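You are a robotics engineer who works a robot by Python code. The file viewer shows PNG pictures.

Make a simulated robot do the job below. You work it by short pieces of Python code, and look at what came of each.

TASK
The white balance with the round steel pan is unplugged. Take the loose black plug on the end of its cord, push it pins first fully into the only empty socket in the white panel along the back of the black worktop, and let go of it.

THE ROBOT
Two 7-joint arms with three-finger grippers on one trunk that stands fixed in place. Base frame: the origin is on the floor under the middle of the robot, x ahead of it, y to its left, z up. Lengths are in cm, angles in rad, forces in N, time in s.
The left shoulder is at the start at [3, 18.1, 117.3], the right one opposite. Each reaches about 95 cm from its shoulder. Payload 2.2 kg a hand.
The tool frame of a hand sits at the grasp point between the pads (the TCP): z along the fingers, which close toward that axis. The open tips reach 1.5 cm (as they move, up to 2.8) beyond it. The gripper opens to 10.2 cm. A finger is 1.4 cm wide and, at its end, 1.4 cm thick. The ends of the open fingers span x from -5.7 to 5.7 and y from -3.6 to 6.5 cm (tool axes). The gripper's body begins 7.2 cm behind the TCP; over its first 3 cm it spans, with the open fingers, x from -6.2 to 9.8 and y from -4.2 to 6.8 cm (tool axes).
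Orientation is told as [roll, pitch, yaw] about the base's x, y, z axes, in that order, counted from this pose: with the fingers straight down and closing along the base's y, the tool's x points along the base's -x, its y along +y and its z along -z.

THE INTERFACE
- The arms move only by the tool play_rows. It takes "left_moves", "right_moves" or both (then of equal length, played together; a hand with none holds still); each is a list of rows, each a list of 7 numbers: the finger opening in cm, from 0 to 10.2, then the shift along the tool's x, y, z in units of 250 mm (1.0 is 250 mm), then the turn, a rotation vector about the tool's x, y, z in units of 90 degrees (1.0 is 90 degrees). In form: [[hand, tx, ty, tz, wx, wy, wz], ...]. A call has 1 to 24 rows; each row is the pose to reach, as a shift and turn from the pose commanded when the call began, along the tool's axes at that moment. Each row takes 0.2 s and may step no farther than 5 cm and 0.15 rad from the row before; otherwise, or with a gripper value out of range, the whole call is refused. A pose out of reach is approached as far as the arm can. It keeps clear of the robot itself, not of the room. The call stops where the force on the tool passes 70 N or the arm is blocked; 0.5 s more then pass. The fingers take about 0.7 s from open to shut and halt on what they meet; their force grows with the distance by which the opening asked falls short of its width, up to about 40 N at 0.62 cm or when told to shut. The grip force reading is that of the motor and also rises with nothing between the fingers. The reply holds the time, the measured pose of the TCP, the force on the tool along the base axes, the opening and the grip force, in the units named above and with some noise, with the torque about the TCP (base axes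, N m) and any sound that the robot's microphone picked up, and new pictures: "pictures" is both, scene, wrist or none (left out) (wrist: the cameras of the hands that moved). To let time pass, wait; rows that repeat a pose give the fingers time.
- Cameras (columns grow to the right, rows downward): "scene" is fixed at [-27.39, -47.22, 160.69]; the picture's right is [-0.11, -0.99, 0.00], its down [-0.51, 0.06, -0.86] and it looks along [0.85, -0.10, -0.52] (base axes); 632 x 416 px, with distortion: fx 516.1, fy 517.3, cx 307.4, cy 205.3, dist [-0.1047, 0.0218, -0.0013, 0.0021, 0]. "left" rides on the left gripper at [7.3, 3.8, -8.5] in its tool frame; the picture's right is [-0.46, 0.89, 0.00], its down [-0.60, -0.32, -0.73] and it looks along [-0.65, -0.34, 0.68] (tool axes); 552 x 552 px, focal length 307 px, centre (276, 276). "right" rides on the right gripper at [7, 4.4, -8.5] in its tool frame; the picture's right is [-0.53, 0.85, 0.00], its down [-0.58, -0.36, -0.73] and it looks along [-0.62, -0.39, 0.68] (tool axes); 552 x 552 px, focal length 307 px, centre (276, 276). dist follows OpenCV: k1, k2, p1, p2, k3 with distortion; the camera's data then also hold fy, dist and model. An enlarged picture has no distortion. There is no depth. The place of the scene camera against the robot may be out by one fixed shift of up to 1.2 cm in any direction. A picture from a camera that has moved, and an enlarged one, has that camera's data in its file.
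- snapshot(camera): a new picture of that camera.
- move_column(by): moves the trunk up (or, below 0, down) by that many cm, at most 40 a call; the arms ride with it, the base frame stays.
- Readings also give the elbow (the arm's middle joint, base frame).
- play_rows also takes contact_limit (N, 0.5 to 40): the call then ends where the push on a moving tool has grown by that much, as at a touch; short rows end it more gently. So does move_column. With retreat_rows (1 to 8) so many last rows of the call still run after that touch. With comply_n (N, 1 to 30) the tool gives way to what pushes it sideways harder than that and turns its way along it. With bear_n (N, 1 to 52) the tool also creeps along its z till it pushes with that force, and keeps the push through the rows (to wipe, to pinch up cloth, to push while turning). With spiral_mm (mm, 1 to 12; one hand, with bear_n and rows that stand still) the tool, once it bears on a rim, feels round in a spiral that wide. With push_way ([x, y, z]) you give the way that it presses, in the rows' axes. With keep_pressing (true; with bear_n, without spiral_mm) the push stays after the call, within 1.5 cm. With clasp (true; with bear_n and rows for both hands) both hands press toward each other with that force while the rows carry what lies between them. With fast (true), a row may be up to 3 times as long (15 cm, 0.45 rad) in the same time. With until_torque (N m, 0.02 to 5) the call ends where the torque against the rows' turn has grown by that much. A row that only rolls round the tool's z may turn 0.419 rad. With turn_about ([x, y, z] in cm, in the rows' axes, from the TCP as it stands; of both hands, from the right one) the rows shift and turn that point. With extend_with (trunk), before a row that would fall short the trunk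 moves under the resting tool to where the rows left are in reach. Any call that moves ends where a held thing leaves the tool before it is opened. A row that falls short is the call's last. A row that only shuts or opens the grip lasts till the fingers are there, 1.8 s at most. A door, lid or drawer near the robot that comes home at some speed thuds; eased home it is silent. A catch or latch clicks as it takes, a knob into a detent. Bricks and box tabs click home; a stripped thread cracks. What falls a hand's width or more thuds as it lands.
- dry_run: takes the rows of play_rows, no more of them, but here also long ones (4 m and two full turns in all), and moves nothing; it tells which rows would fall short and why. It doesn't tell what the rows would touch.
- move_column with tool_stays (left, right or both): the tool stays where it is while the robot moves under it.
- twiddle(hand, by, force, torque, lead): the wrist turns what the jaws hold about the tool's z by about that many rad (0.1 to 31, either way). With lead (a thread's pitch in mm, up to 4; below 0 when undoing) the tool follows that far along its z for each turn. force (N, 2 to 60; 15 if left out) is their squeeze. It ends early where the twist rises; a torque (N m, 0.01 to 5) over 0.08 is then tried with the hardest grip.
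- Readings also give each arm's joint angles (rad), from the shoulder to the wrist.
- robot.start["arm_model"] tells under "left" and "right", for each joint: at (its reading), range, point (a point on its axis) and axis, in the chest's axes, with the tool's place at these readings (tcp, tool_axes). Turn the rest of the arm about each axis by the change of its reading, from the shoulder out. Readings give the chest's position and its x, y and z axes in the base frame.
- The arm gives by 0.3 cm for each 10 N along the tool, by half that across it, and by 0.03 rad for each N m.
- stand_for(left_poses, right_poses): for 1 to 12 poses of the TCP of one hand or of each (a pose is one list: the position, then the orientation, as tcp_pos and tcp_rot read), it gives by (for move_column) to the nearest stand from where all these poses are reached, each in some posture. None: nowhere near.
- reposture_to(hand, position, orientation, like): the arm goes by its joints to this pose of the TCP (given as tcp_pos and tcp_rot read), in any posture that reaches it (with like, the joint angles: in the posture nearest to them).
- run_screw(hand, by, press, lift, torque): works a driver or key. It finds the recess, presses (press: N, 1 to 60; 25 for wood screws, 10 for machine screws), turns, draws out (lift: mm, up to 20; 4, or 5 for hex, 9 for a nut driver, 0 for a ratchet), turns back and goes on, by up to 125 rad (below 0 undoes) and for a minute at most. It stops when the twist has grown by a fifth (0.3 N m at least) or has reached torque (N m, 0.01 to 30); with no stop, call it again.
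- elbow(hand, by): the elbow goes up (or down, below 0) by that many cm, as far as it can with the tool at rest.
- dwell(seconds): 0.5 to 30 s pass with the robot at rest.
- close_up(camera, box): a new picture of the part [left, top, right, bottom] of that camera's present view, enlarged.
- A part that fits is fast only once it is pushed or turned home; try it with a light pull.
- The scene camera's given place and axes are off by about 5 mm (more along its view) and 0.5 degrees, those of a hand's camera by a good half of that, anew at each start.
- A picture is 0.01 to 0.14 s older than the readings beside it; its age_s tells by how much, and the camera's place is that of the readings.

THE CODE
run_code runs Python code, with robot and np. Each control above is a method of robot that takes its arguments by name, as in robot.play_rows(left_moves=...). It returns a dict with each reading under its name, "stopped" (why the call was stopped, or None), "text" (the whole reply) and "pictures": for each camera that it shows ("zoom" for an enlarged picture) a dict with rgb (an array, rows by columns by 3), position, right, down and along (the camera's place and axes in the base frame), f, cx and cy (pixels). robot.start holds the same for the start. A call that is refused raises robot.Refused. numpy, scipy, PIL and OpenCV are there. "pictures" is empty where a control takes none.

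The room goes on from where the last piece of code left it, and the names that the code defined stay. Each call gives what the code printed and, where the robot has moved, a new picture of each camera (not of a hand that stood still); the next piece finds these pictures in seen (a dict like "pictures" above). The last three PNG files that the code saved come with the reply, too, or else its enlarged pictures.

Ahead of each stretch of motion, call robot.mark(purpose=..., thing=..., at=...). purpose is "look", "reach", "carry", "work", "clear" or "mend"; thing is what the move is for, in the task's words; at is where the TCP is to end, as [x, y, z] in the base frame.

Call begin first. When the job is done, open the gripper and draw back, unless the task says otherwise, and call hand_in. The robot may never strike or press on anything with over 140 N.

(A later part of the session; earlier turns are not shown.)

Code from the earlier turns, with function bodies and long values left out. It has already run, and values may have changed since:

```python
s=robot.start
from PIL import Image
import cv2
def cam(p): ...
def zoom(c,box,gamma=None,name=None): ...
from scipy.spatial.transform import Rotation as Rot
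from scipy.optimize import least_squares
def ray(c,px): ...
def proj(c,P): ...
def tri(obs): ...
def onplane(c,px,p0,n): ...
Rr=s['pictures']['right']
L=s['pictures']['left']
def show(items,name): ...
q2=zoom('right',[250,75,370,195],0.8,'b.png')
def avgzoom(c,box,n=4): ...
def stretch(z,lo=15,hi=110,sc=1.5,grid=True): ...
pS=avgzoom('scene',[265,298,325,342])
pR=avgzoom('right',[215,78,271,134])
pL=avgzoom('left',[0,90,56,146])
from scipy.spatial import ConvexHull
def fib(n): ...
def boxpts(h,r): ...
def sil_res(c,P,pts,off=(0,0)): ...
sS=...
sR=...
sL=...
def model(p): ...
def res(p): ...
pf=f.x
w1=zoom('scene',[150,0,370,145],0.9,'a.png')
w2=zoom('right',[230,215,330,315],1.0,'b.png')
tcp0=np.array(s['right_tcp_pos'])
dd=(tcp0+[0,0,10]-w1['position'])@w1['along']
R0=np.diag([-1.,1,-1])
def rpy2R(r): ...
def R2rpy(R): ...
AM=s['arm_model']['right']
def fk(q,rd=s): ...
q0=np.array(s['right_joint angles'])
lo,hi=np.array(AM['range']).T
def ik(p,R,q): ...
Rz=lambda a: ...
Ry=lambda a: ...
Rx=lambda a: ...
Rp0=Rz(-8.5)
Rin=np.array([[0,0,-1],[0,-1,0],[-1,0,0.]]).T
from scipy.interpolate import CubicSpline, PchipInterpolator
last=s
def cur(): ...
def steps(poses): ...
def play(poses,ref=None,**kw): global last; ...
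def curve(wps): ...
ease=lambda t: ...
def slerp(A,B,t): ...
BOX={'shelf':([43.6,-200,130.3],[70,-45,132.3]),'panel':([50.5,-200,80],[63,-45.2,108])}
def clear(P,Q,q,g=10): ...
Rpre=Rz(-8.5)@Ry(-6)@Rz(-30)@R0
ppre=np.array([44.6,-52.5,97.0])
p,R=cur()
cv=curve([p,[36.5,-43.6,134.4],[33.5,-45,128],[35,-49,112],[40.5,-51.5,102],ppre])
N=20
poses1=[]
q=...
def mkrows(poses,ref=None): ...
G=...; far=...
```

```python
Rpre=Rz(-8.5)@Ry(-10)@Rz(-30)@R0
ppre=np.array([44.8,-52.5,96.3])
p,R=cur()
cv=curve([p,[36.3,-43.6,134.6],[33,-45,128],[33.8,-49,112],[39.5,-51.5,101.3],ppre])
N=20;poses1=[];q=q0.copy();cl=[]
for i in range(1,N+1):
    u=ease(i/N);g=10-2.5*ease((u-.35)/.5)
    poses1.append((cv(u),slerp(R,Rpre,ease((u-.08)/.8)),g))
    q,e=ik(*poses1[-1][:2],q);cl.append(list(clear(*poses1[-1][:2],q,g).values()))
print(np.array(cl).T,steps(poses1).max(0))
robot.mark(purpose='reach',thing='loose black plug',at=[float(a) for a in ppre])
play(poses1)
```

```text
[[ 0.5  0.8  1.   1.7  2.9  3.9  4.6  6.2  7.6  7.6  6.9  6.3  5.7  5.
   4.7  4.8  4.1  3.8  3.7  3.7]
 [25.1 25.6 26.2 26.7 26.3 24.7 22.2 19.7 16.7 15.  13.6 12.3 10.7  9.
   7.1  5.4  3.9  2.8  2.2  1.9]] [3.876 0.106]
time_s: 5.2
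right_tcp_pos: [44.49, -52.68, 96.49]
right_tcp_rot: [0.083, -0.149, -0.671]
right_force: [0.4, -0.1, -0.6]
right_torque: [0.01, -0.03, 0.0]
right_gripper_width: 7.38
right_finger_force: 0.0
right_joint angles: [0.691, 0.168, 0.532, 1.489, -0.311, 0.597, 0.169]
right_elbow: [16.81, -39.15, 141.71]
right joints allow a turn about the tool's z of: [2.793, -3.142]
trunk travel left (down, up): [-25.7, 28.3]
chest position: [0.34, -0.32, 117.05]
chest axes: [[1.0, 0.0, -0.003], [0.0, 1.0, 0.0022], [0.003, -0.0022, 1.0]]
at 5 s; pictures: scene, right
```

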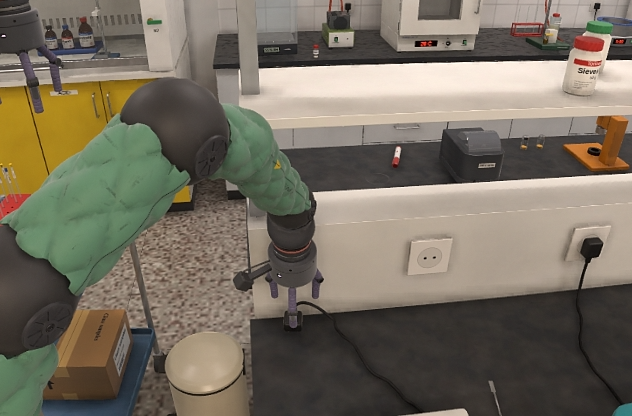

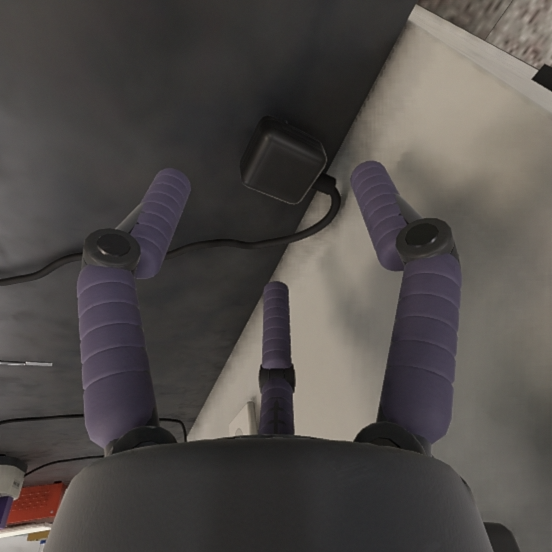

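```python
rd2=last;H2=seen['right']
print({a:b for a,b in H2.items() if a!='rgb'})
g1=avgzoom('right',[225,100,355,230])
g2=avgzoom('scene',[235,255,355,340])
g3=avgzoom('right',[126,120,426,420])
Image.fromarray(stretch(g1,15,85,1.5)).save('a.png')
Image.fromarray(stretch(g2,10,170,1.5)).save('b.png')
Image.fromarray(stretch(g3,10,170,1.5)).save('c.png')
for z in (g1,g2,g3): print(z['f'],z['cx'],z['cy'],z['position'])
```

```text
{'position': array([ 40.39, -44.83, 104.18]), 'right': array([0.929, 0.337, 0.15 ]), 'down': array([ 0.1  , -0.622,  0.777]), 'along': array([ 0.355, -0.707, -0.611]), 'f': 307.4, 'cx': 276.0, 'cy': 276.0, 'age_s': 0.048}
1305.3 216.6 747.3 [ 40.39 -44.83 104.18]
2484.5 376.9 -239.2 [-27.39 -47.22 160.69]
565.6 276.0 287.0 [ 40.39 -44.83 104.18]
at 5 s; pictures: a.png, b.png, c.png
```

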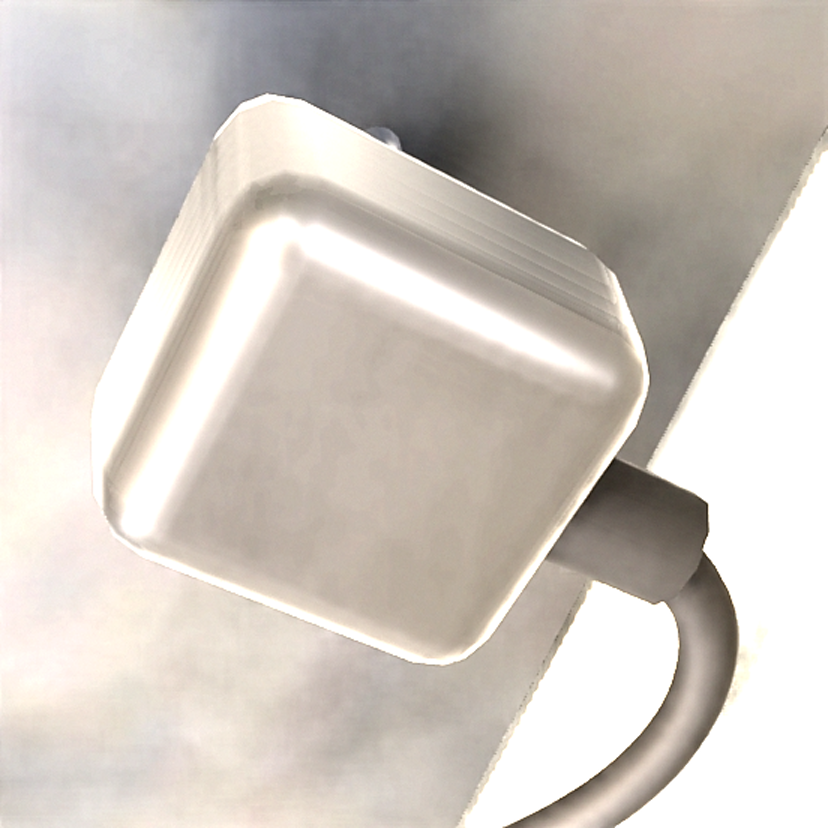

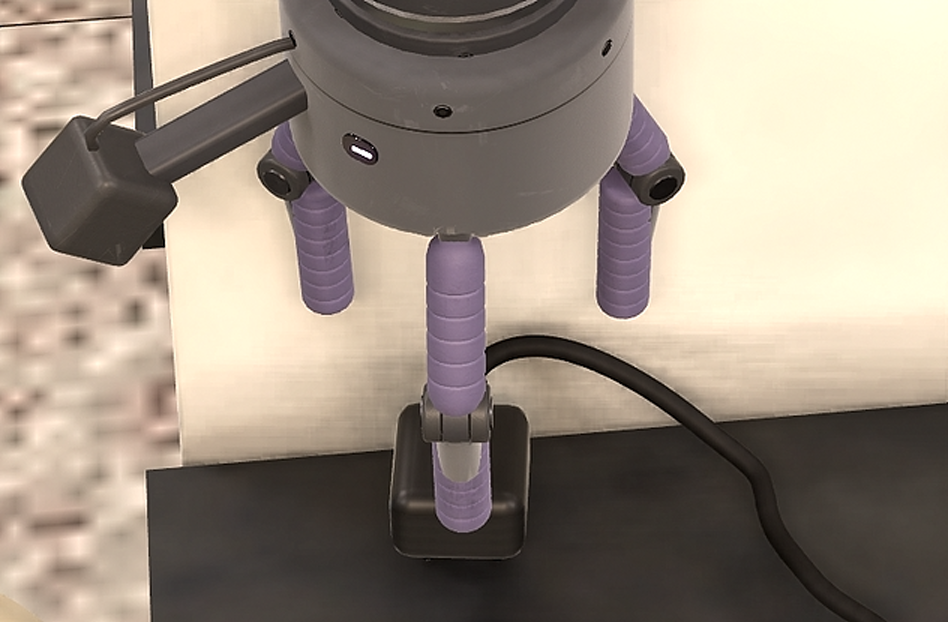

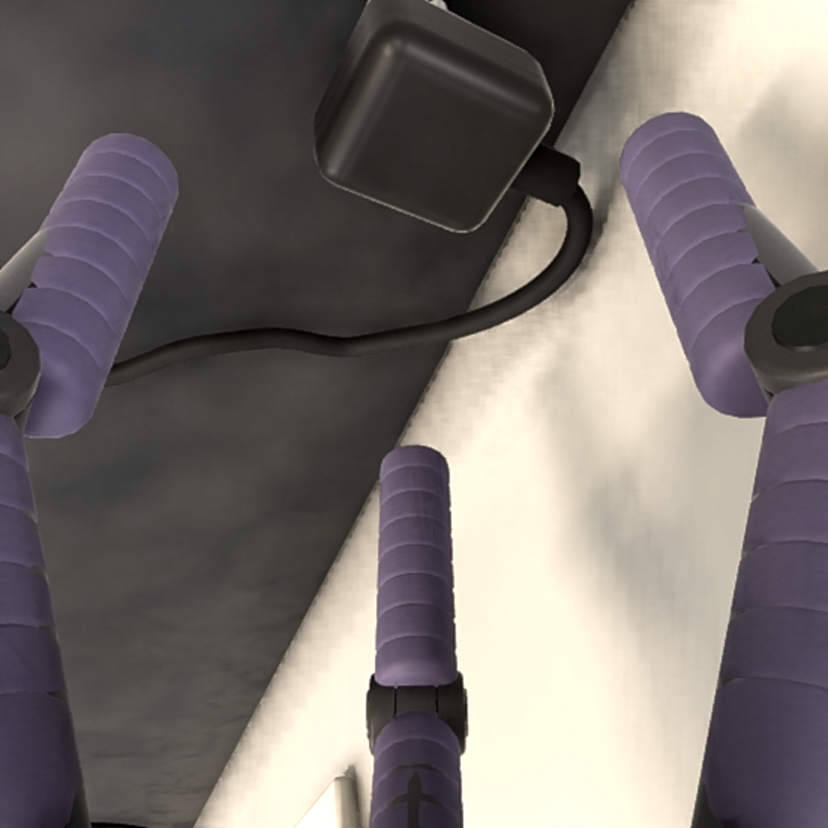

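```python
def toolcam(c,rd):
    p=np.array(rd['right_tcp_pos']);R=rpy2R(rd['right_tcp_rot']);d=dict(c)
    d['position']=R.T@(c['position']-p)
    for k in('right','down','along'): d[k]=R.T@c[k]
    return d
tA=toolcam(Rr,s);tB=toolcam(g3,rd2)
print([ (tA[k],tB[k]) for k in('position','right','down','along')])
def adj(c,x):
    d=dict(c);d['position']=c['position']+x[:3];Q=Rot.from_rotvec(x[3:6]).as_matrix()
    for k in('right','down','along'): d[k]=Q@c[k]
    return d
def fingerpts(a,rc,ztip,rf=0.7,rr=0.35,z0=-1.5,lean=0):
    e=np.array([np.cos(np.radians(a)),np.sin(np.radians(a)),0]);th=np.linspace(0,2*np.pi,72,endpoint=False)
    ring=np.c_[np.cos(th),np.sin(th),0*th];P=[e*(rc+lean)+rf*ring+[0,0,z0]]
    for ph in np.linspace(0,np.pi/2,8): P.append(e*rc+(rf-rr+rr*np.cos(ph))*ring+[0,0,ztip-rr+rr*np.sin(ph)])
    return np.vstack(P)
def purple_edges(z):
    im=cv2.GaussianBlur(z['rgb'].astype(np.float32),(0,0),0.8)
    m=((im[...,2]-im[...,1])>5).astype('uint8')
    m=cv2.morphologyEx(m,cv2.MORPH_OPEN,np.ones((3,3)))
    cs,_=cv2.findContours(m,cv2.RETR_EXTERNAL,cv2.CHAIN_APPROX_NONE)
    return np.vstack([c[:,0] for c in cs if len(c)>60]).astype(float)+.5
def sel(E,boxes): 
    return [E[np.any([(E[:,0]>b[0])&(E[:,0]<b[2])&(E[:,1]>b[1])&(E[:,1]<b[3]) for b in bs],0)][::3] for bs in boxes]
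EA=sel(purple_edges(Rr),[[(85,150,160,200),(108,200,160,255)],[(380,140,450,190),(380,190,430,245)],[(255,300,300,385)]])
EB=sel(purple_edges(g3),[[(20,80,130,145),(70,145,130,250)],[(400,60,510,130),(400,130,462,235)],[(240,285,315,430)]])
def resf(x):
    out=[]
    for c,E,g,zt in((tA,EA,9.97,x[6]),(tB,EB,7.38,x[7])):
        for a,e in zip((330,90,210),E):
            out.append(sil_res(adj(c,x),fingerpts(a,g/2+.7+x[8],zt,x[9],x[10],zt-4.2,x[11]),e)*307/c['f'])
    out.append(x[:3]/0.15);out.append(x[3:6]/0.004);out.append([(x[6]-1.6)/0.1,x[8]/0.05,x[11]/.05])
    return np.concatenate(out)
ff=least_squares(resf,np.r_[np.zeros(6),1.6,2.4,0,.7,.35,0],loss='soft_l1',x_scale=np.r_[[.1]*3,[.01]*3,[.1]*6])
print(ff.x,np.sqrt(np.mean(ff.fun**2)),len(ff.fun))
cal=ff.x[:6]
```

```text
[(array([ 7.081,  4.306, -8.664]), array([ 6.861,  4.317, -8.477])), (array([-0.534,  0.845,  0.002]), array([-0.535,  0.845, -0.001])), (array([-0.577, -0.363, -0.731]), array([-0.575, -0.365, -0.732])), (array([-0.617, -0.392,  0.682]), array([-0.619, -0.391,  0.681]))]
[-0.143 -0.042  0.32  -0.008  0.002 -0.011  1.524  2.212 -0.215  0.598
 -0.033  0.048] 2.0862295203756895 419
at 5 s; pictures: none, as the robot has not moved
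```

```python
sn=robot.snapshot(camera='right');print(sn.keys())
def draw(z,polys=(),pts=(),lo=10,hi=170,sc=1.5):
    im=np.ascontiguousarray(stretch(z,lo,hi,sc))
    for uv in polys:
        H=ConvexHull(uv);cv2.polylines(im,[np.round((uv[H.vertices]*sc-.5)*16).astype(np.int32)],True,(0,255,0),1,cv2.LINE_AA,4)
    for e in pts:
        for u in np.atleast_2d(e): cv2.circle(im,tuple(int(a) for a in np.round((u*sc-.5)*16)),24,(255,0,0),-1,cv2.LINE_AA,4)
    return im
x=ff.x
Image.fromarray(draw(Rr,[proj(adj(tA,x),fingerpts(a,9.97/2+.7+x[8],x[6],x[9],x[10],x[6]-4.2,x[11])) for a in(330,90,210)],EA)).save('a.png')
Image.fromarray(draw(g3,[proj(adj(tB,x),fingerpts(a,7.38/2+.7+x[8],x[7],x[9],x[10],x[7]-4.2,x[11])) for a in(330,90,210)],EB)).save('b.png')
```

```text
dict_keys(['stopped', 'text', 'taken', 'pictures'])
at 5 s; pictures: a.png, b.png
```

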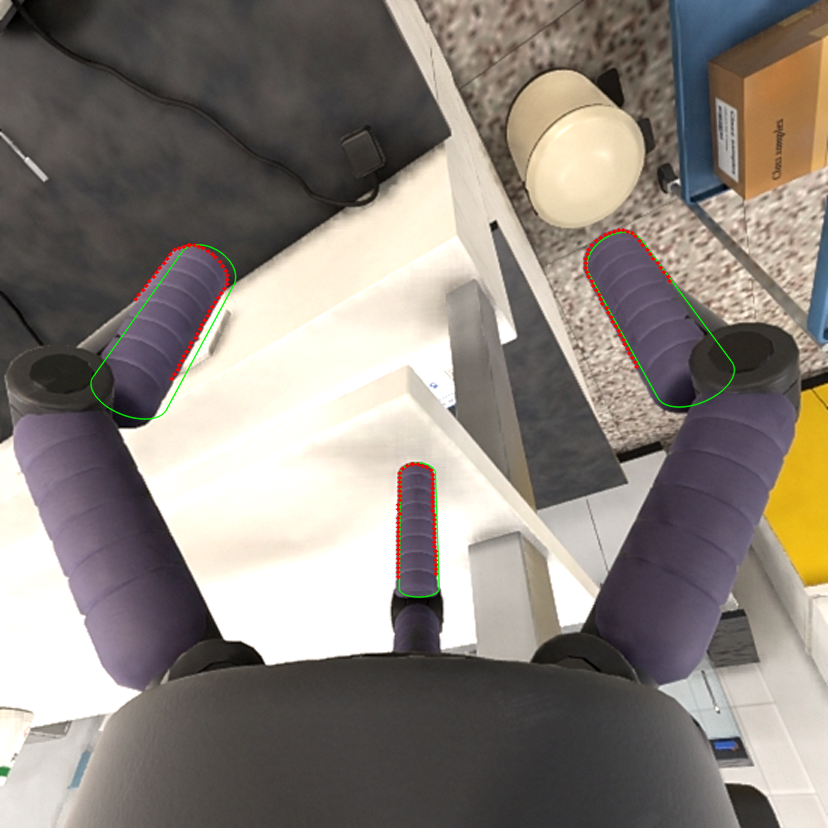

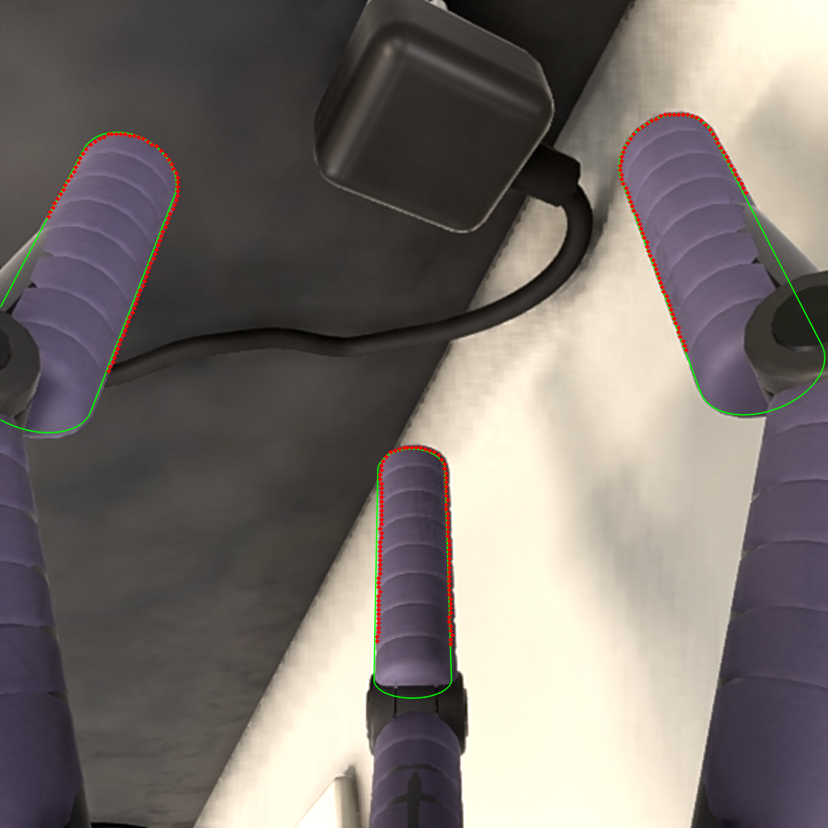

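```python
def ortho(M):
    U,_,V=np.linalg.svd(M);return U@V
CT=ortho(np.array([[-0.5345,0.8452,0],[-0.5764,-0.3645,-0.7314],[-0.6182,-0.3909,0.682]]).T);CP=np.array([6.97,4.41,-8.5])
def tcp_from_cam(c):
    R=ortho(np.array([c['right'],c['down'],c['along']]).T)@CT.T
    return c['position']-R@CP,R
def tcam(c,x=np.zeros(6)):
    d=dict(c);d['position']=CP.copy();d['right'],d['down'],d['along']=CT.T
    return adj(d,x)
def wcam(c,x):
    p,R=tcp_from_cam(c);d=tcam(c,x);d['position']=p+R@d['position']
    for k in('right','down','along'): d[k]=R@d[k]
    return d
for c,rd in((Rr,s),(H2,rd2)):
    p,R=tcp_from_cam(c);print(p,R2rpy(R),rd['right_tcp_pos'],rd['right_tcp_rot'],fk(rd['right_joint angles'],rd)[0])
print(ppre,R2rpy(Rpre))
def resf(x):
    out=[]
    for c,E,g,zt in((Rr,EA,9.97+x[12],x[6]),(g3,EB,7.38-x[12],x[7])):
        for a,e in zip((330,90,210),E):
            out.append(sil_res(tcam(c,x),fingerpts(a,g/2+.7+x[8],zt,x[9],x[10],zt-4.2,x[11]),e)*307/c['f']/2)
    out.append(x[:3]/0.15);out.append(x[3:6]/0.004);out.append([(x[6]-1.6)/0.1,x[8]/0.05,x[11]/.05,x[12]/.05])
    return np.concatenate(out)
ff=least_squares(resf,np.r_[np.zeros(6),1.6,2.4,0,.7,.35,0,0],x_scale=np.r_[[.1]*3,[.01]*3,[.1]*7])
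print(ff.x,np.sqrt(np.mean(ff.fun**2)),len(ff.fun))
cal=ff.x[:6]
sG=np.array([(268,94),(300,99),(340,120),(450,177),(580,246),(612,272),(635,325),(649,378),(640,422),(615,459),(545,556),(487,640),(450,664),(410,659),(260,603),(130,550),(105,522),(92,480),(92,400),(150,270),(210,147),(238,108)])/1.5
def res2(p,cal):
    c,R,h,r=model(p);P=boxpts(h,r)@R.T+c
    oS,oL,oR=p[10:12],p[12:14],p[18:20]
    pl,px,sl,sz=p[14:18];cR=wcam(pR,cal);cG=wcam(g1,cal)
    out=[sil_res(pS,P,sS,oS),sil_res(cR,P,sR,oR),sil_res(pL,P,sL,oL),sil_res(cG,P,sG)]
    pinL=c+R@[px,0.95,-h[2]-pl+0.2];pinR=c+R@[px,-0.95,-h[2]-pl+0.2];st=c+R@[h[0]+sl,0,sz]
    out+=[(proj(pS,pinL)[0]+oS-np.array([384,464])/1.5)*.3,(proj(pS,pinR)[0]+oS-np.array([517,466])/1.5)*.3,(proj(pL,pinL)[0]+oL-np.array([503,303])/1.5)*.3,(proj(cG,pinL)[0]-np.array([381,147])/1.5)*.3]
    out+=[(proj(cR,st)[0]+oR-np.array([539,657])/1.5)*.3,(proj(pL,st)[0]+oL-np.array([532,719])/1.5)*.3]
    out+=[oS/25,oL/20,oR/8]
    return np.concatenate(out)
for cc in(np.zeros(6),cal):
    f=least_squares(res2,np.r_[pf,0,0],args=(cc,),x_scale=np.r_[[.1]*3,[.02]*3,[.1]*4,[5]*4,[.1]*4,5,5])
    print(f.x,np.degrees(f.x[3:6]),np.sqrt(np.mean(f.fun**2)))
    zt=f.x[2]-f.x[8]-f.x[14];print('table',zt)
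    print('corner',tri([(wcam(H2,cc),(415,4)),(wcam(q2,cc),(231,72))]))
    print('panel base',[onplane(wcam(g1,cc),np.array(a)/1.5,[0,0,zt],[0,0,1]) for a in[(825,135),(650,465),(460,826)]],onplane(wcam(g3,cc),np.array([195,826])/1.5,[0,0,zt],[0,0,1]))
pf2=f.x
c,R,h,r=model(pf2)
Image.fromarray(draw(g1,[proj(wcam(g1,cal),boxpts(h,r)@R.T+c)],[sG],10,120)).save('a.png')
```

```text
[ 41.718 -43.512 134.414] [0.001 0.    0.   ] [41.84, -43.39, 134.25] [0.003, -0.001, 0.0] [ 41.339 -43.287 134.388]
[ 44.525 -52.83   96.487] [ 0.083 -0.15  -0.672] [44.49, -52.68, 96.49] [0.083, -0.149, -0.671] [ 44.247 -52.466  96.661]
[ 44.8 -52.5  96.3] [ 0.088 -0.151 -0.679]
[ 0.05   0.149  0.023 -0.002  0.001 -0.004  1.59   2.426 -0.02   0.64
  0.039  0.06   0.008] 0.29553054596237815 420
[ 46.166 -52.964  88.773  -0.006  -0.057  -0.152   2.      1.789   1.166
   0.584  -7.341 -34.472   8.101  16.977   1.976   0.011   1.412   0.207
   9.735 -11.656] [-0.352 -3.253 -8.706] 0.9417455266524579
table 85.63032504777443
corner (array([ 50.907, -44.673,  85.142]), array([0.25, 0.25]))
panel base [array([ 50.81 , -50.759,  85.63 ]), array([ 50.806, -54.536,  85.63 ]), array([ 50.82, -60.08,  85.63])] [  50.797 -114.681   85.63 ]
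[ 46.281 -52.783  88.715  -0.004  -0.055  -0.149   2.005   1.793   1.166
   0.585   1.674 -33.284  -7.486  17.119   1.986   0.02    1.417   0.214
  11.443 -25.421] [-0.233 -3.172 -8.565] 1.0031021925178512
table 85.56204409421078
corner (array([ 50.769, -44.37 ,  85.455]), array([0.334, 0.334]))
panel base [array([ 50.935, -50.553,  85.562]), array([ 50.944, -54.337,  85.562]), array([ 50.975, -59.886,  85.562])] [  51.123 -114.245   85.562]
at 5 s; pictures: a.png
```

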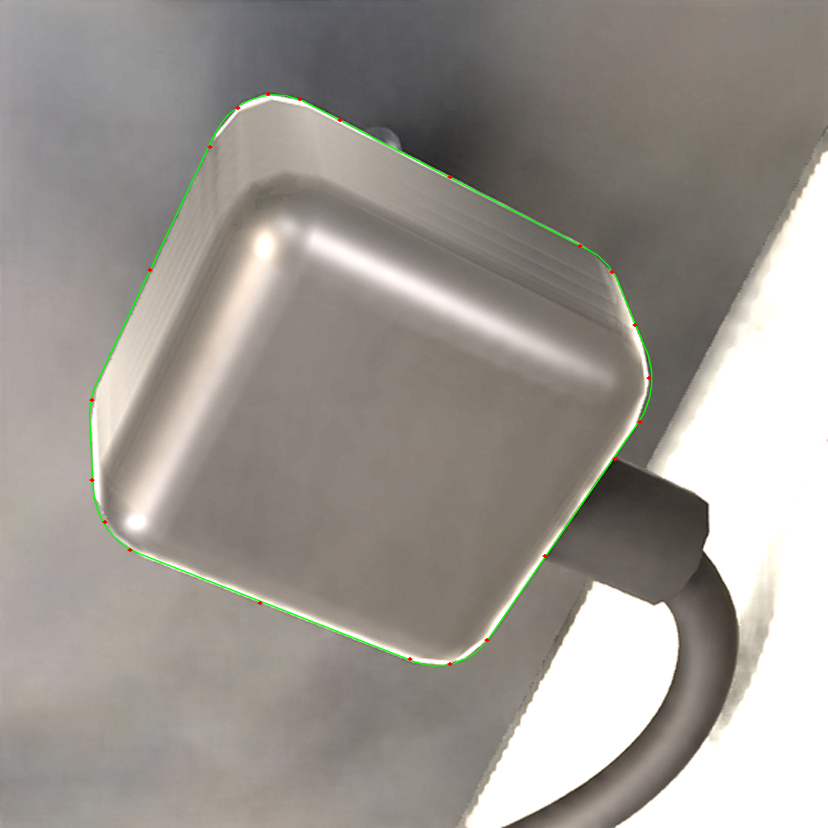

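```python
b1=avgzoom('right',[452,470,534,552]);b2=avgzoom('left',[452,470,534,552]);b3=avgzoom('scene',[0,0,180,120])
Image.fromarray(stretch(b1,0,150,1)).save('a.png');Image.fromarray(stretch(b2,0,150,1)).save('b.png');Image.fromarray(stretch(b3,0,200,1.5)).save('c.png')
```

```text
at 5 s; pictures: a.png, b.png, c.png
```

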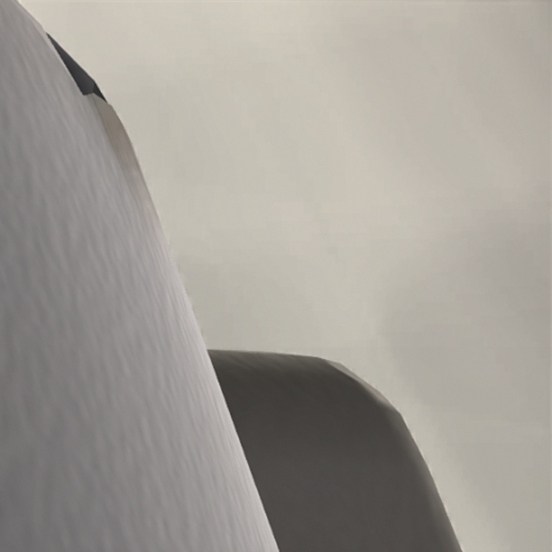

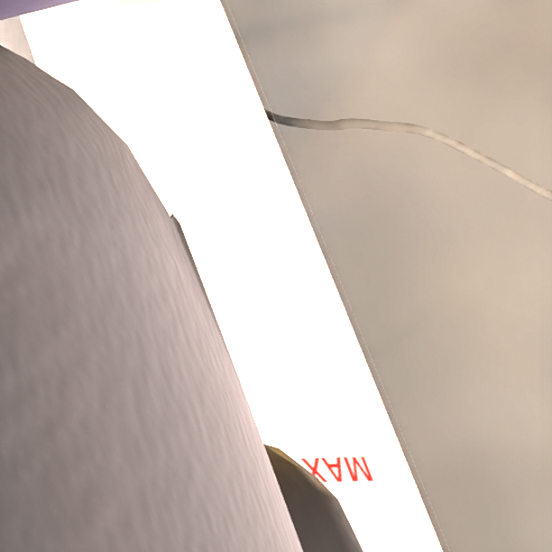

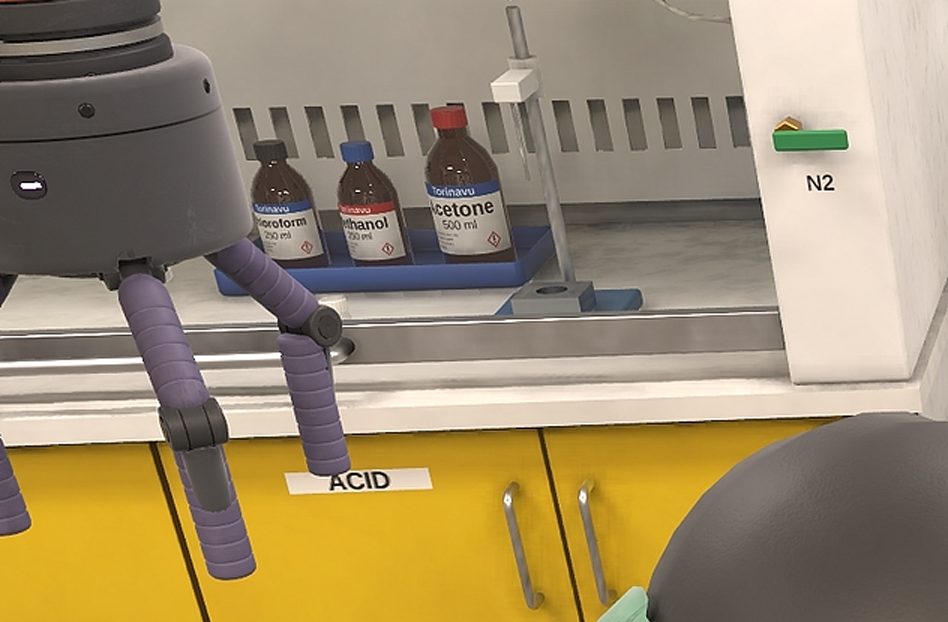

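```python
aL=np.arctan2(0.4641,0.8858);aR=np.arctan2(0.5345,0.8452)
Q=Rot.from_euler('z',aL-aR).as_matrix()
def tcamL(c,x=np.zeros(6)):
    d=dict(c);d['position']=Q@CP;d['right'],d['down'],d['along']=(Q@CT).T
    return adj(d,x)
EL=sel(purple_edges(L),[[(85,145,160,200),(108,200,160,250)],[(385,160,450,205),(385,205,435,260)],[(250,305,295,390)]])
def resL(x):
    out=[sil_res(tcamL(L,x),fingerpts(a,9.99/2+.7+ff.x[8],ff.x[6],ff.x[9],ff.x[10],ff.x[6]-4.2,ff.x[11]),e)/2 for a,e in zip((330,90,210),EL)]
    return np.concatenate(out+[x[:3]/.15,x[3:]/.004])
fl=least_squares(resL,np.zeros(6),x_scale=[.1]*3+[.01]*3,loss='soft_l1');print(fl.x,np.sqrt(np.mean(fl.fun**2)))
for a,b in(((400,413),(333,495)),((328,360),(275,446))):
    print(ray(tcam(b1,cal),a),ray(tcamL(b2,fl.x),b),tri([(tcam(b1,cal),a),(tcamL(b2,fl.x),b)]))
print(ray(tcam(b1,cal),(208,350)),ray(tcam(b1,cal),(462,550)))
b4=avgzoom('scene',[245,195,355,300]);Image.fromarray(stretch(b4,0,200,1.5)).save('a.png')
b5=robot.snapshot(camera='left')['pictures']['left'];Image.fromarray(b5['rgb']).save('b.png')
```

```text
[ 0.101  0.333  0.092 -0.001  0.002  0.01 ] 3.267567993200895
(array([ 7.02 ,  4.559, -8.477]), array([-0.998, -0.027,  0.05 ])) (array([ 7.406,  4.163, -8.408]), array([-0.999,  0.013,  0.032])) (array([-1.963,  4.3  , -8.065]), array([0.042, 0.042]))
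(array([ 7.02 ,  4.559, -8.477]), array([-0.997, -0.041,  0.064])) (array([ 7.406,  4.163, -8.408]), array([-0.999,  0.002,  0.045])) (array([-1.416,  4.194, -7.976]), array([0.042, 0.042]))
(array([ 7.02 ,  4.559, -8.477]), array([-0.995, -0.075,  0.068])) (array([ 7.02 ,  4.559, -8.477]), array([-1.   , -0.025,  0.017]))
at 5 s; pictures: a.png, b.png
```

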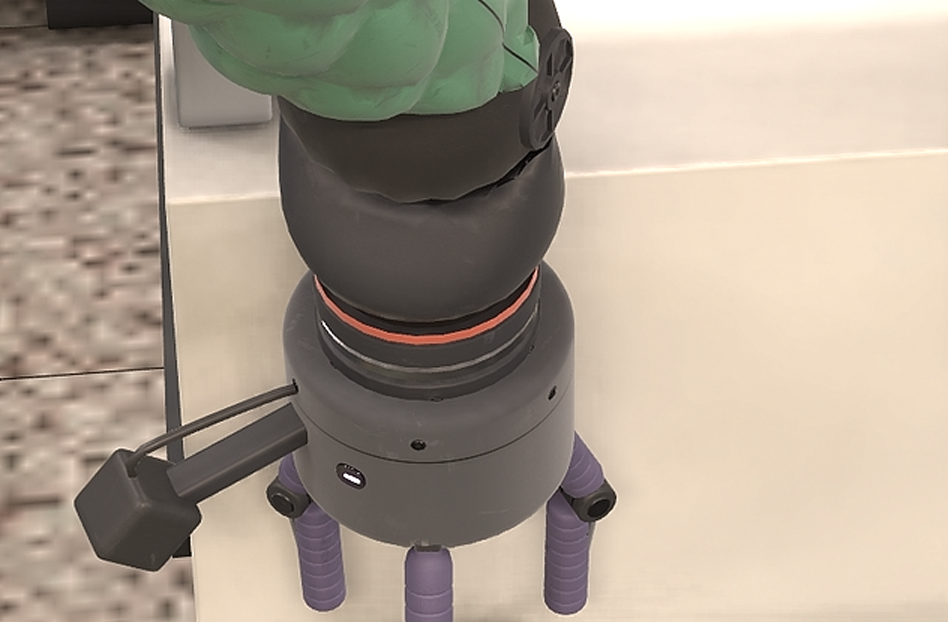

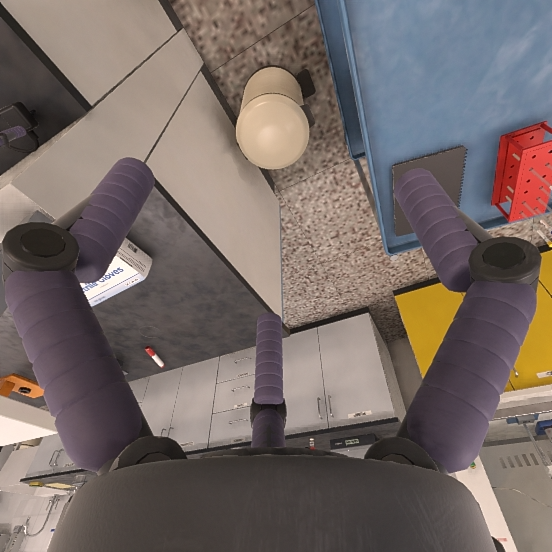

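```python
def purple_edges2(z):
    im=cv2.GaussianBlur(z['rgb'].astype(np.float32),(0,0),0.8)
    m=(((im[...,2]-im[...,1])>5)&((im[...,0]-im[...,1])>-3)).astype('uint8')
    m=cv2.morphologyEx(m,cv2.MORPH_OPEN,np.ones((3,3)))
    cs,_=cv2.findContours(m,cv2.RETR_EXTERNAL,cv2.CHAIN_APPROX_NONE)
    return np.vstack([c[:,0] for c in cs if len(c)>200]).astype(float)+.5
L2=avgzoom('left',[0,0,552,552],6);print(L2['f'],L2['cx'])
EL=sel(purple_edges2(L2),[[(85,145,160,198),(108,200,160,250)],[(385,160,450,200),(385,205,435,260)],[(250,305,295,390)]])
fl=least_squares(resL,np.zeros(6),x_scale=[.1]*3+[.01]*3,loss='soft_l1');print(fl.x,np.sqrt(np.mean(fl.fun**2)))
for a,b in(((400,413),(333,495)),((328,360),(275,446))):
    print(tri([(tcam(b1,cal),a),(tcamL(b2,fl.x),b)]))
Image.fromarray(draw(L2,[proj(tcamL(L,fl.x),fingerpts(a,9.99/2+.7+ff.x[8],ff.x[6],ff.x[9],ff.x[10],ff.x[6]-4.2,ff.x[11])) for a in(330,90,210)],EL)).save('a.png')
for c,px in((tcam(b1,cal),(278,550)),(tcamL(b2,fl.x),(303,550)),(tcam(b1,cal),(208,350)),(tcamL(b2,fl.x),(265,446))):
    o,d=ray(c,px);t=-(o[:2]@d[:2])/(d[:2]@d[:2]);P=o+t*d;print(P,np.linalg.norm(P[:2]))
b6=avgzoom('left',[0,90,130,220]);Image.fromarray(stretch(b6,0,150,1.5)).save('b.png')
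```

```text
307.4 276.0
[ 0.121  0.185  0.237 -0.004  0.001  0.002] 0.3480595164941677
(array([-4.233,  4.259, -7.905]), array([0.008, 0.008]))
(array([-3.636,  4.123, -7.788]), array([0.008, 0.008]))
[-0.303  4.004 -8.345] 4.015851967092375
[ 0.029  4.067 -8.127] 4.066915109099204
[-0.301  4.009 -7.979] 4.020630809231903
[ 0.029  4.067 -7.94 ] 4.067523618856835
at 5 s; pictures: a.png, b.png
```

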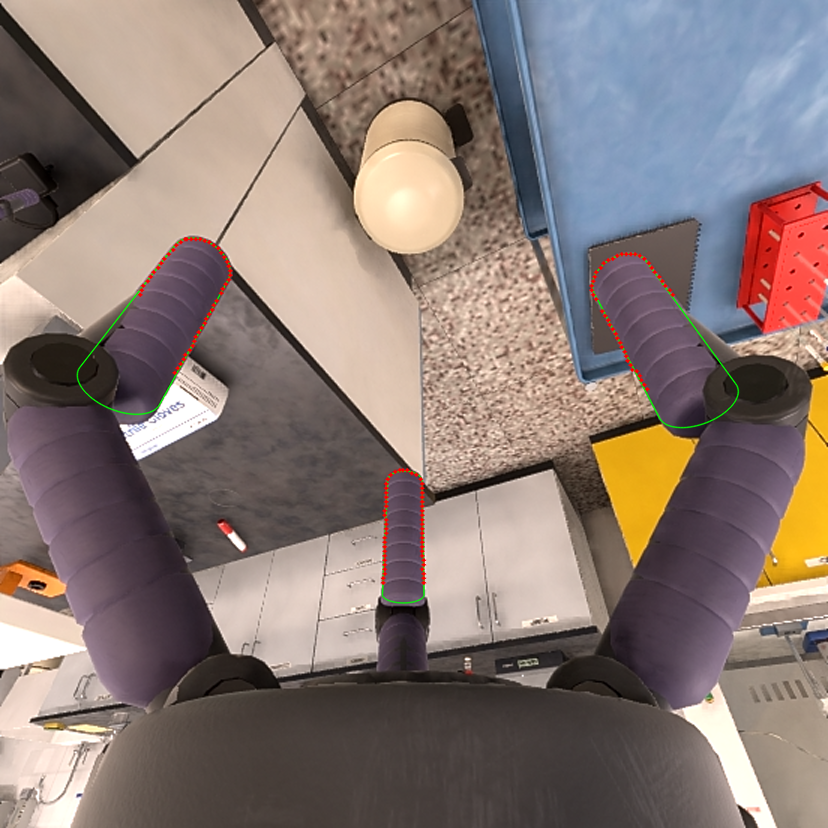

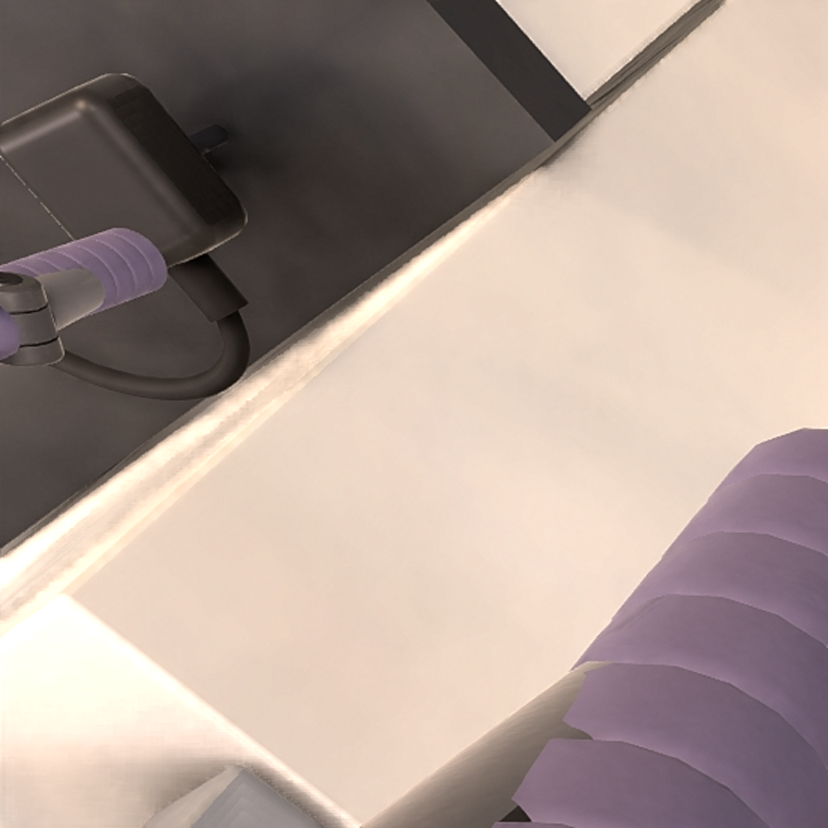

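```python
cP,RP,hP,rP=model(pf2)
cP=np.array([46.25,-52.83,88.73]);RP=Rz(-8.6)@Ry(-3.2)
pg=cP+RP@[0.22,0,2.3];Rg=Rz(-8.6)@Ry(-4.5)@Rz(90)@R0
ref=tcp_from_cam(H2);p,R=ref
N=23;poses2=[]
def trap(t,a=.2):
    t=np.clip(t,0,1);v=1/(1-a)
    return v*t*t/(2*a) if t<a else (1-v*(1-t)**2/(2*a) if t>1-a else v*(t-a/2))
E0=R@Rpre.T
for i in range(1,N+1):
    a=trap(i/18,.15);b=ease((i-5)/15);dz=0.42*ease(i/24)/ease(23/24)+0.58*ease((i-14)/9)
    P=p+(pg-p)*np.array([b,b,dz])
    Q=slerp(E0,np.eye(3),a)@Rz(-8.5-.1*a)@Ry(-10+5.5*b)@Rz(-30+120*a)@R0
    g=7.4-1.0*ease((i-2)/8)
    poses2.append((P,Q,g))
    bump=max((P+Q@[x,y,-7.8])[0] for x,y in((-5.5,4.25),(-6.2,2.5)));body=(P-7.2*Q[:,2])[0]+4.2
    print(i,P,round(-30+120*a),round(bump,1),round(body,1),'tip z',round(P[2]-2.65,1))
print(steps(poses2).max(0))
d=robot.dry_run(right_moves=mkrows(poses2,ref))['text'];print(d)
if d.startswith('every'):
    robot.mark(purpose='reach',thing='loose black plug',at=[float(a) for a in pg])
    play(poses2,ref,contact_limit=6)
print(pg,R2rpy(Rg))
```

```text
1 [ 44.525 -52.83   96.477] -29 50.1 47.5 tip z 93.8
2 [ 44.525 -52.83   96.448] -24 50.0 47.5 tip z 93.8
3 [ 44.525 -52.83   96.399] -17 49.9 47.5 tip z 93.7
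4 [ 44.525 -52.83   96.333] -9 49.8 47.5 tip z 93.7
5 [ 44.525 -52.83   96.249] -1 49.6 47.5 tip z 93.6
6 [ 44.545 -52.83   96.15 ] 6 49.4 47.5 tip z 93.5
7 [ 44.604 -52.83   96.037] 14 49.1 47.6 tip z 93.4
8 [ 44.699 -52.831  95.912] 22 48.8 47.7 tip z 93.3
9 [ 44.826 -52.832  95.778] 30 48.4 47.9 tip z 93.1
10 [ 44.979 -52.833  95.635] 38 48.0 48.1 tip z 93.0
11 [ 45.152 -52.834  95.488] 46 47.5 48.4 tip z 92.8
12 [ 45.338 -52.836  95.338] 54 46.9 48.6 tip z 92.7
13 [ 45.528 -52.837  95.188] 61 46.3 48.9 tip z 92.5
14 [ 45.713 -52.839  95.04 ] 69 45.7 49.1 tip z 92.4
15 [ 45.887 -52.84   94.803] 77 45.1 49.4 tip z 92.2
16 [ 46.04  -52.841  94.394] 84 44.4 49.6 tip z 91.7
17 [ 46.167 -52.842  93.848] 89 44.1 49.7 tip z 91.2
18 [ 46.262 -52.843  93.22 ] 90 44.1 49.9 tip z 90.6
19 [ 46.32  -52.843  92.572] 90 44.2 50.0 tip z 89.9
20 [ 46.34  -52.844  91.973] 90 44.2 50.0 tip z 89.3
21 [ 46.34  -52.844  91.486] 90 44.2 50.0 tip z 88.8
22 [ 46.34  -52.844  91.163] 90 44.2 50.0 tip z 88.5
23 [ 46.34  -52.844  91.039] 90 44.2 50.0 tip z 88.4
[0.65  0.137]
every row is in reach
time_s: 10.6
right_tcp_pos: [46.28, -52.61, 90.92]
right_tcp_rot: [-0.083, -0.005, 1.413]
right_force: [-0.4, 0.5, 0.7]
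right_torque: [0.0, -0.01, 0.01]
right_gripper_width: 6.24
right_finger_force: 0.0
right_joint angles: [0.679, 0.398, 0.414, 1.44, -0.38, 0.627, -1.829]
right_elbow: [21.28, -41.38, 137.98]
right joints allow a turn about the tool's z of: [4.887, -1.222]
trunk travel left (down, up): [-25.7, 28.3]
chest position: [0.37, -0.34, 117.05]
chest axes: [[1.0, 0.0, -0.0032], [0.0, 1.0, 0.0023], [0.0032, -0.0023, 1.0]]
[ 46.34  -52.844  91.039] [-0.079  0.     1.421]
at 11 s; pictures: scene, right
```

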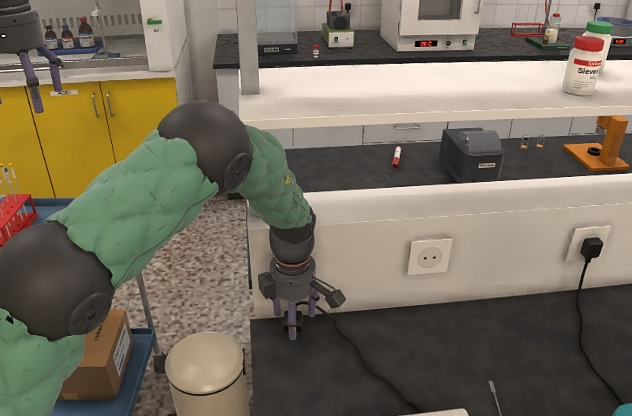

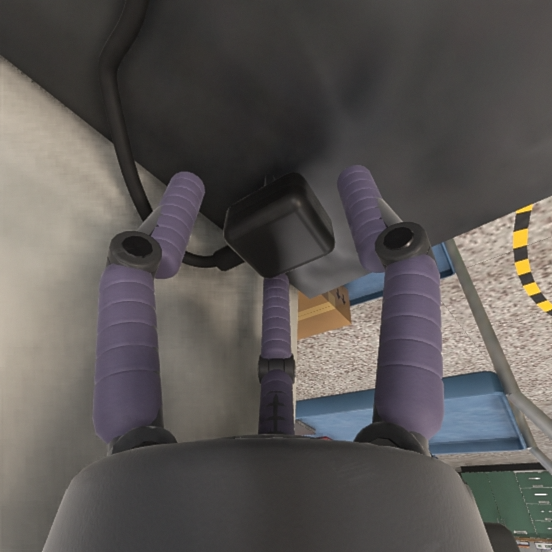

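```python
rd3=last;H3=seen['right'];print(tcp_from_cam(H3)[0],R2rpy(tcp_from_cam(H3)[1]))
h1=avgzoom('right',[205,150,345,290]);Image.fromarray(stretch(h1,10,100,1.5)).save('a.png')
h2=avgzoom('scene',[255,292,335,348]);Image.fromarray(stretch(h2,10,140,1.5)).save('b.png')
h3=avgzoom('left',[0,90,100,190]);Image.fromarray(stretch(h3,10,140,1.5)).save('c.png')
```

```text
[ 46.278 -52.803  91.05 ] [-0.086 -0.006  1.415]
at 11 s; pictures: a.png, b.png, c.png
```

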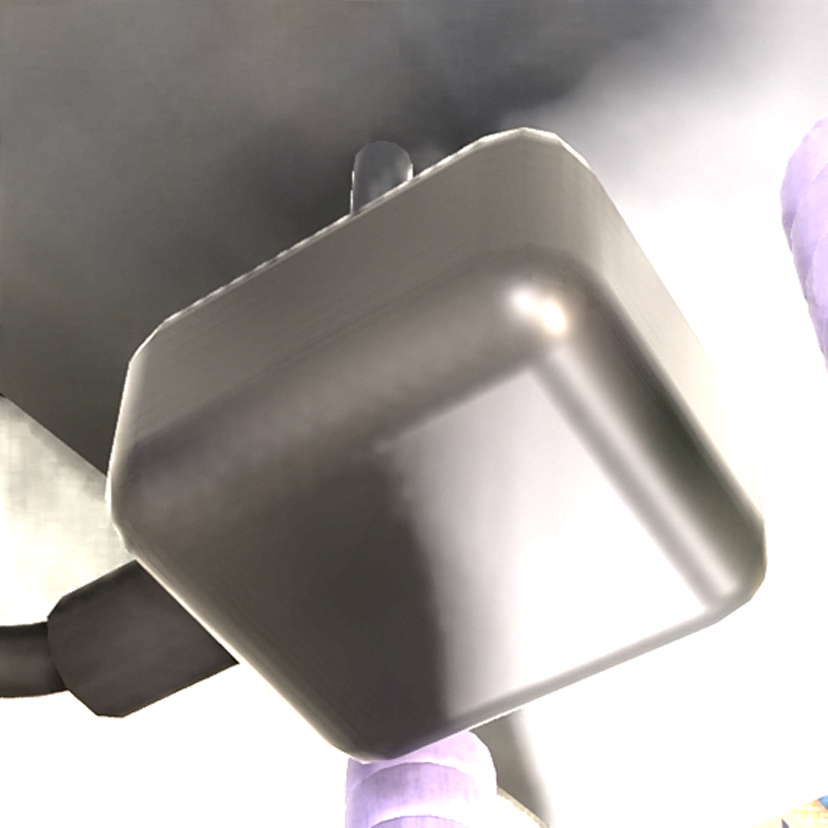

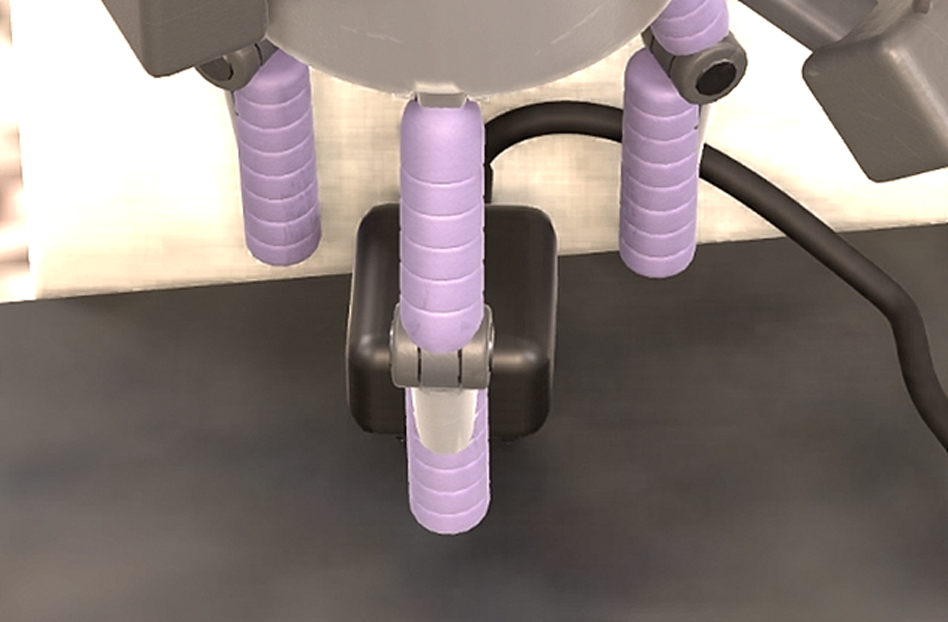

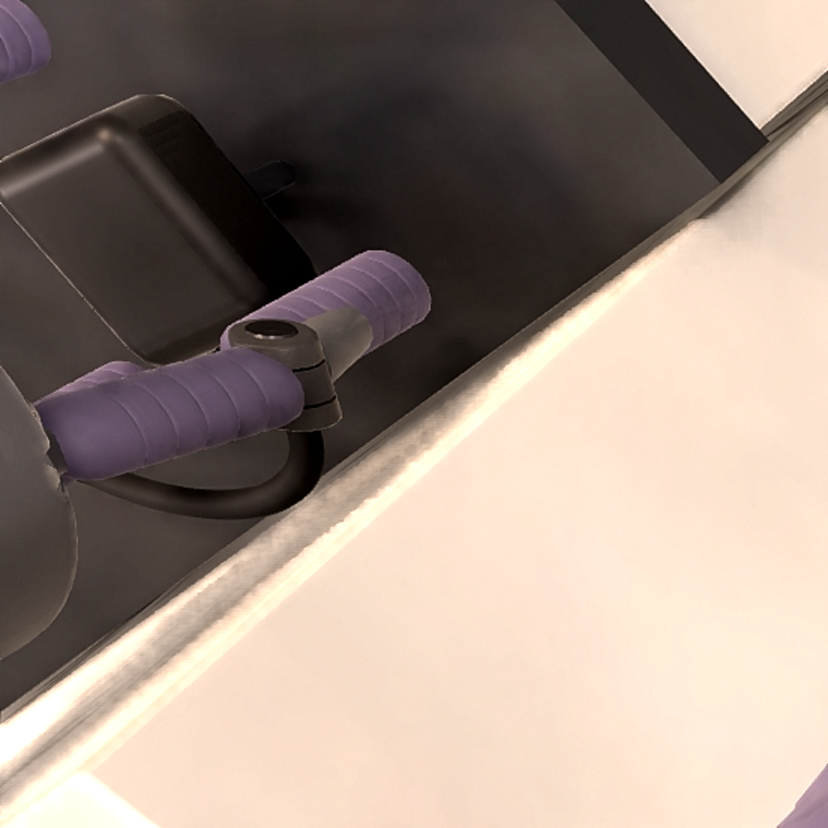

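```python
sH=np.array([(522,128),(555,135),(585,162),(603,190),(660,293),(720,400),(762,500),(766,565),(753,598),(712,625),(600,672),(470,728),(400,757),(370,762),(335,748),(240,660),(135,558),(112,520),(107,490),(129,360),(162,323),(250,271),(350,214),(415,177),(480,141)])/1.5
def res3(p,cal):
    c,R,h,r=model(p);P=boxpts(h,r)@R.T+c
    pl,px,sl,sz=p[14:18]
    cH=adj(wcam(h1,cal),np.r_[p[20:23],0,0,0])
    pinR=c+R@[px,-0.95,-h[2]-pl+0.2]
    return np.r_[res2(p[:20],cal),sil_res(cH,P,sH),(proj(cH,pinR)[0]-np.array([383,169])/1.5)*.3,p[20:23]/0.07]
f=least_squares(res3,np.r_[pf2,0,0,0],args=(cal,),x_scale=np.r_[[.1]*3,[.02]*3,[.1]*4,[5]*4,[.1]*4,5,5,.1,.1,.1],loss='soft_l1')
print(f.x,np.degrees(f.x[3:6]),np.sqrt(np.mean(f.fun**2)));print(f.fun[-30:])
pf3=f.x;c,R,h,r=model(pf3);p,Q=tcp_from_cam(H3)
print('TCP in plug frame',R.T@(p+pf3[20:23]-c),Rot.from_matrix(R.T@Q@(Rz(90)@R0).T).as_euler('xyz',degrees=True))
cH=adj(wcam(h1,cal),np.r_[pf3[20:23],0,0,0])
Image.fromarray(draw(h1,[proj(cH,boxpts(h,r)@R.T+c)],[sH],10,140)).save('a.png')
FP=[fingerpts(a,6.24/2+.68,2.64,.64,.1,-1.5,.06)@Q.T+p+pf3[20:23] for a in(330,90,210)]
Image.fromarray(draw(h2,[proj(h2,P)+pf3[10:12]*h2['f']/pS['f'] for P in FP+[boxpts(h,r)@R.T+c]],[],10,140)).save('b.png')
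Image.fromarray(draw(h3,[proj(h3,P)+pf3[12:14]*h3['f']/pL['f'] for P in FP+[boxpts(h,r)@R.T+c]],[],10,140)).save('c.png')
```

```text
[ 46.277 -52.782  88.719  -0.     -0.065  -0.147   2.      1.797   1.175
   0.592   1.737 -33.186  -7.12   17.199   1.947  -0.011   1.421   0.196
  11.759 -25.277  -0.105  -0.316   0.058] [-0.009 -3.707 -8.411] 1.4341488963678537
[ 1.041  1.486 -0.45  -0.572 -4.883 -8.918 -0.081 -0.563  1.131  0.094
  0.053  0.894  0.714  0.157 -2.26  -0.385  0.93  -1.795 -2.563 -0.059
 -0.169  0.713  0.568  0.445 -0.256 -0.099 -0.375 -1.494 -4.511  0.832]
TCP in plug frame [ 0.101 -0.348  2.388] [ 0.316 -1.194 -0.554]
at 11 s; pictures: a.png, b.png, c.png
```

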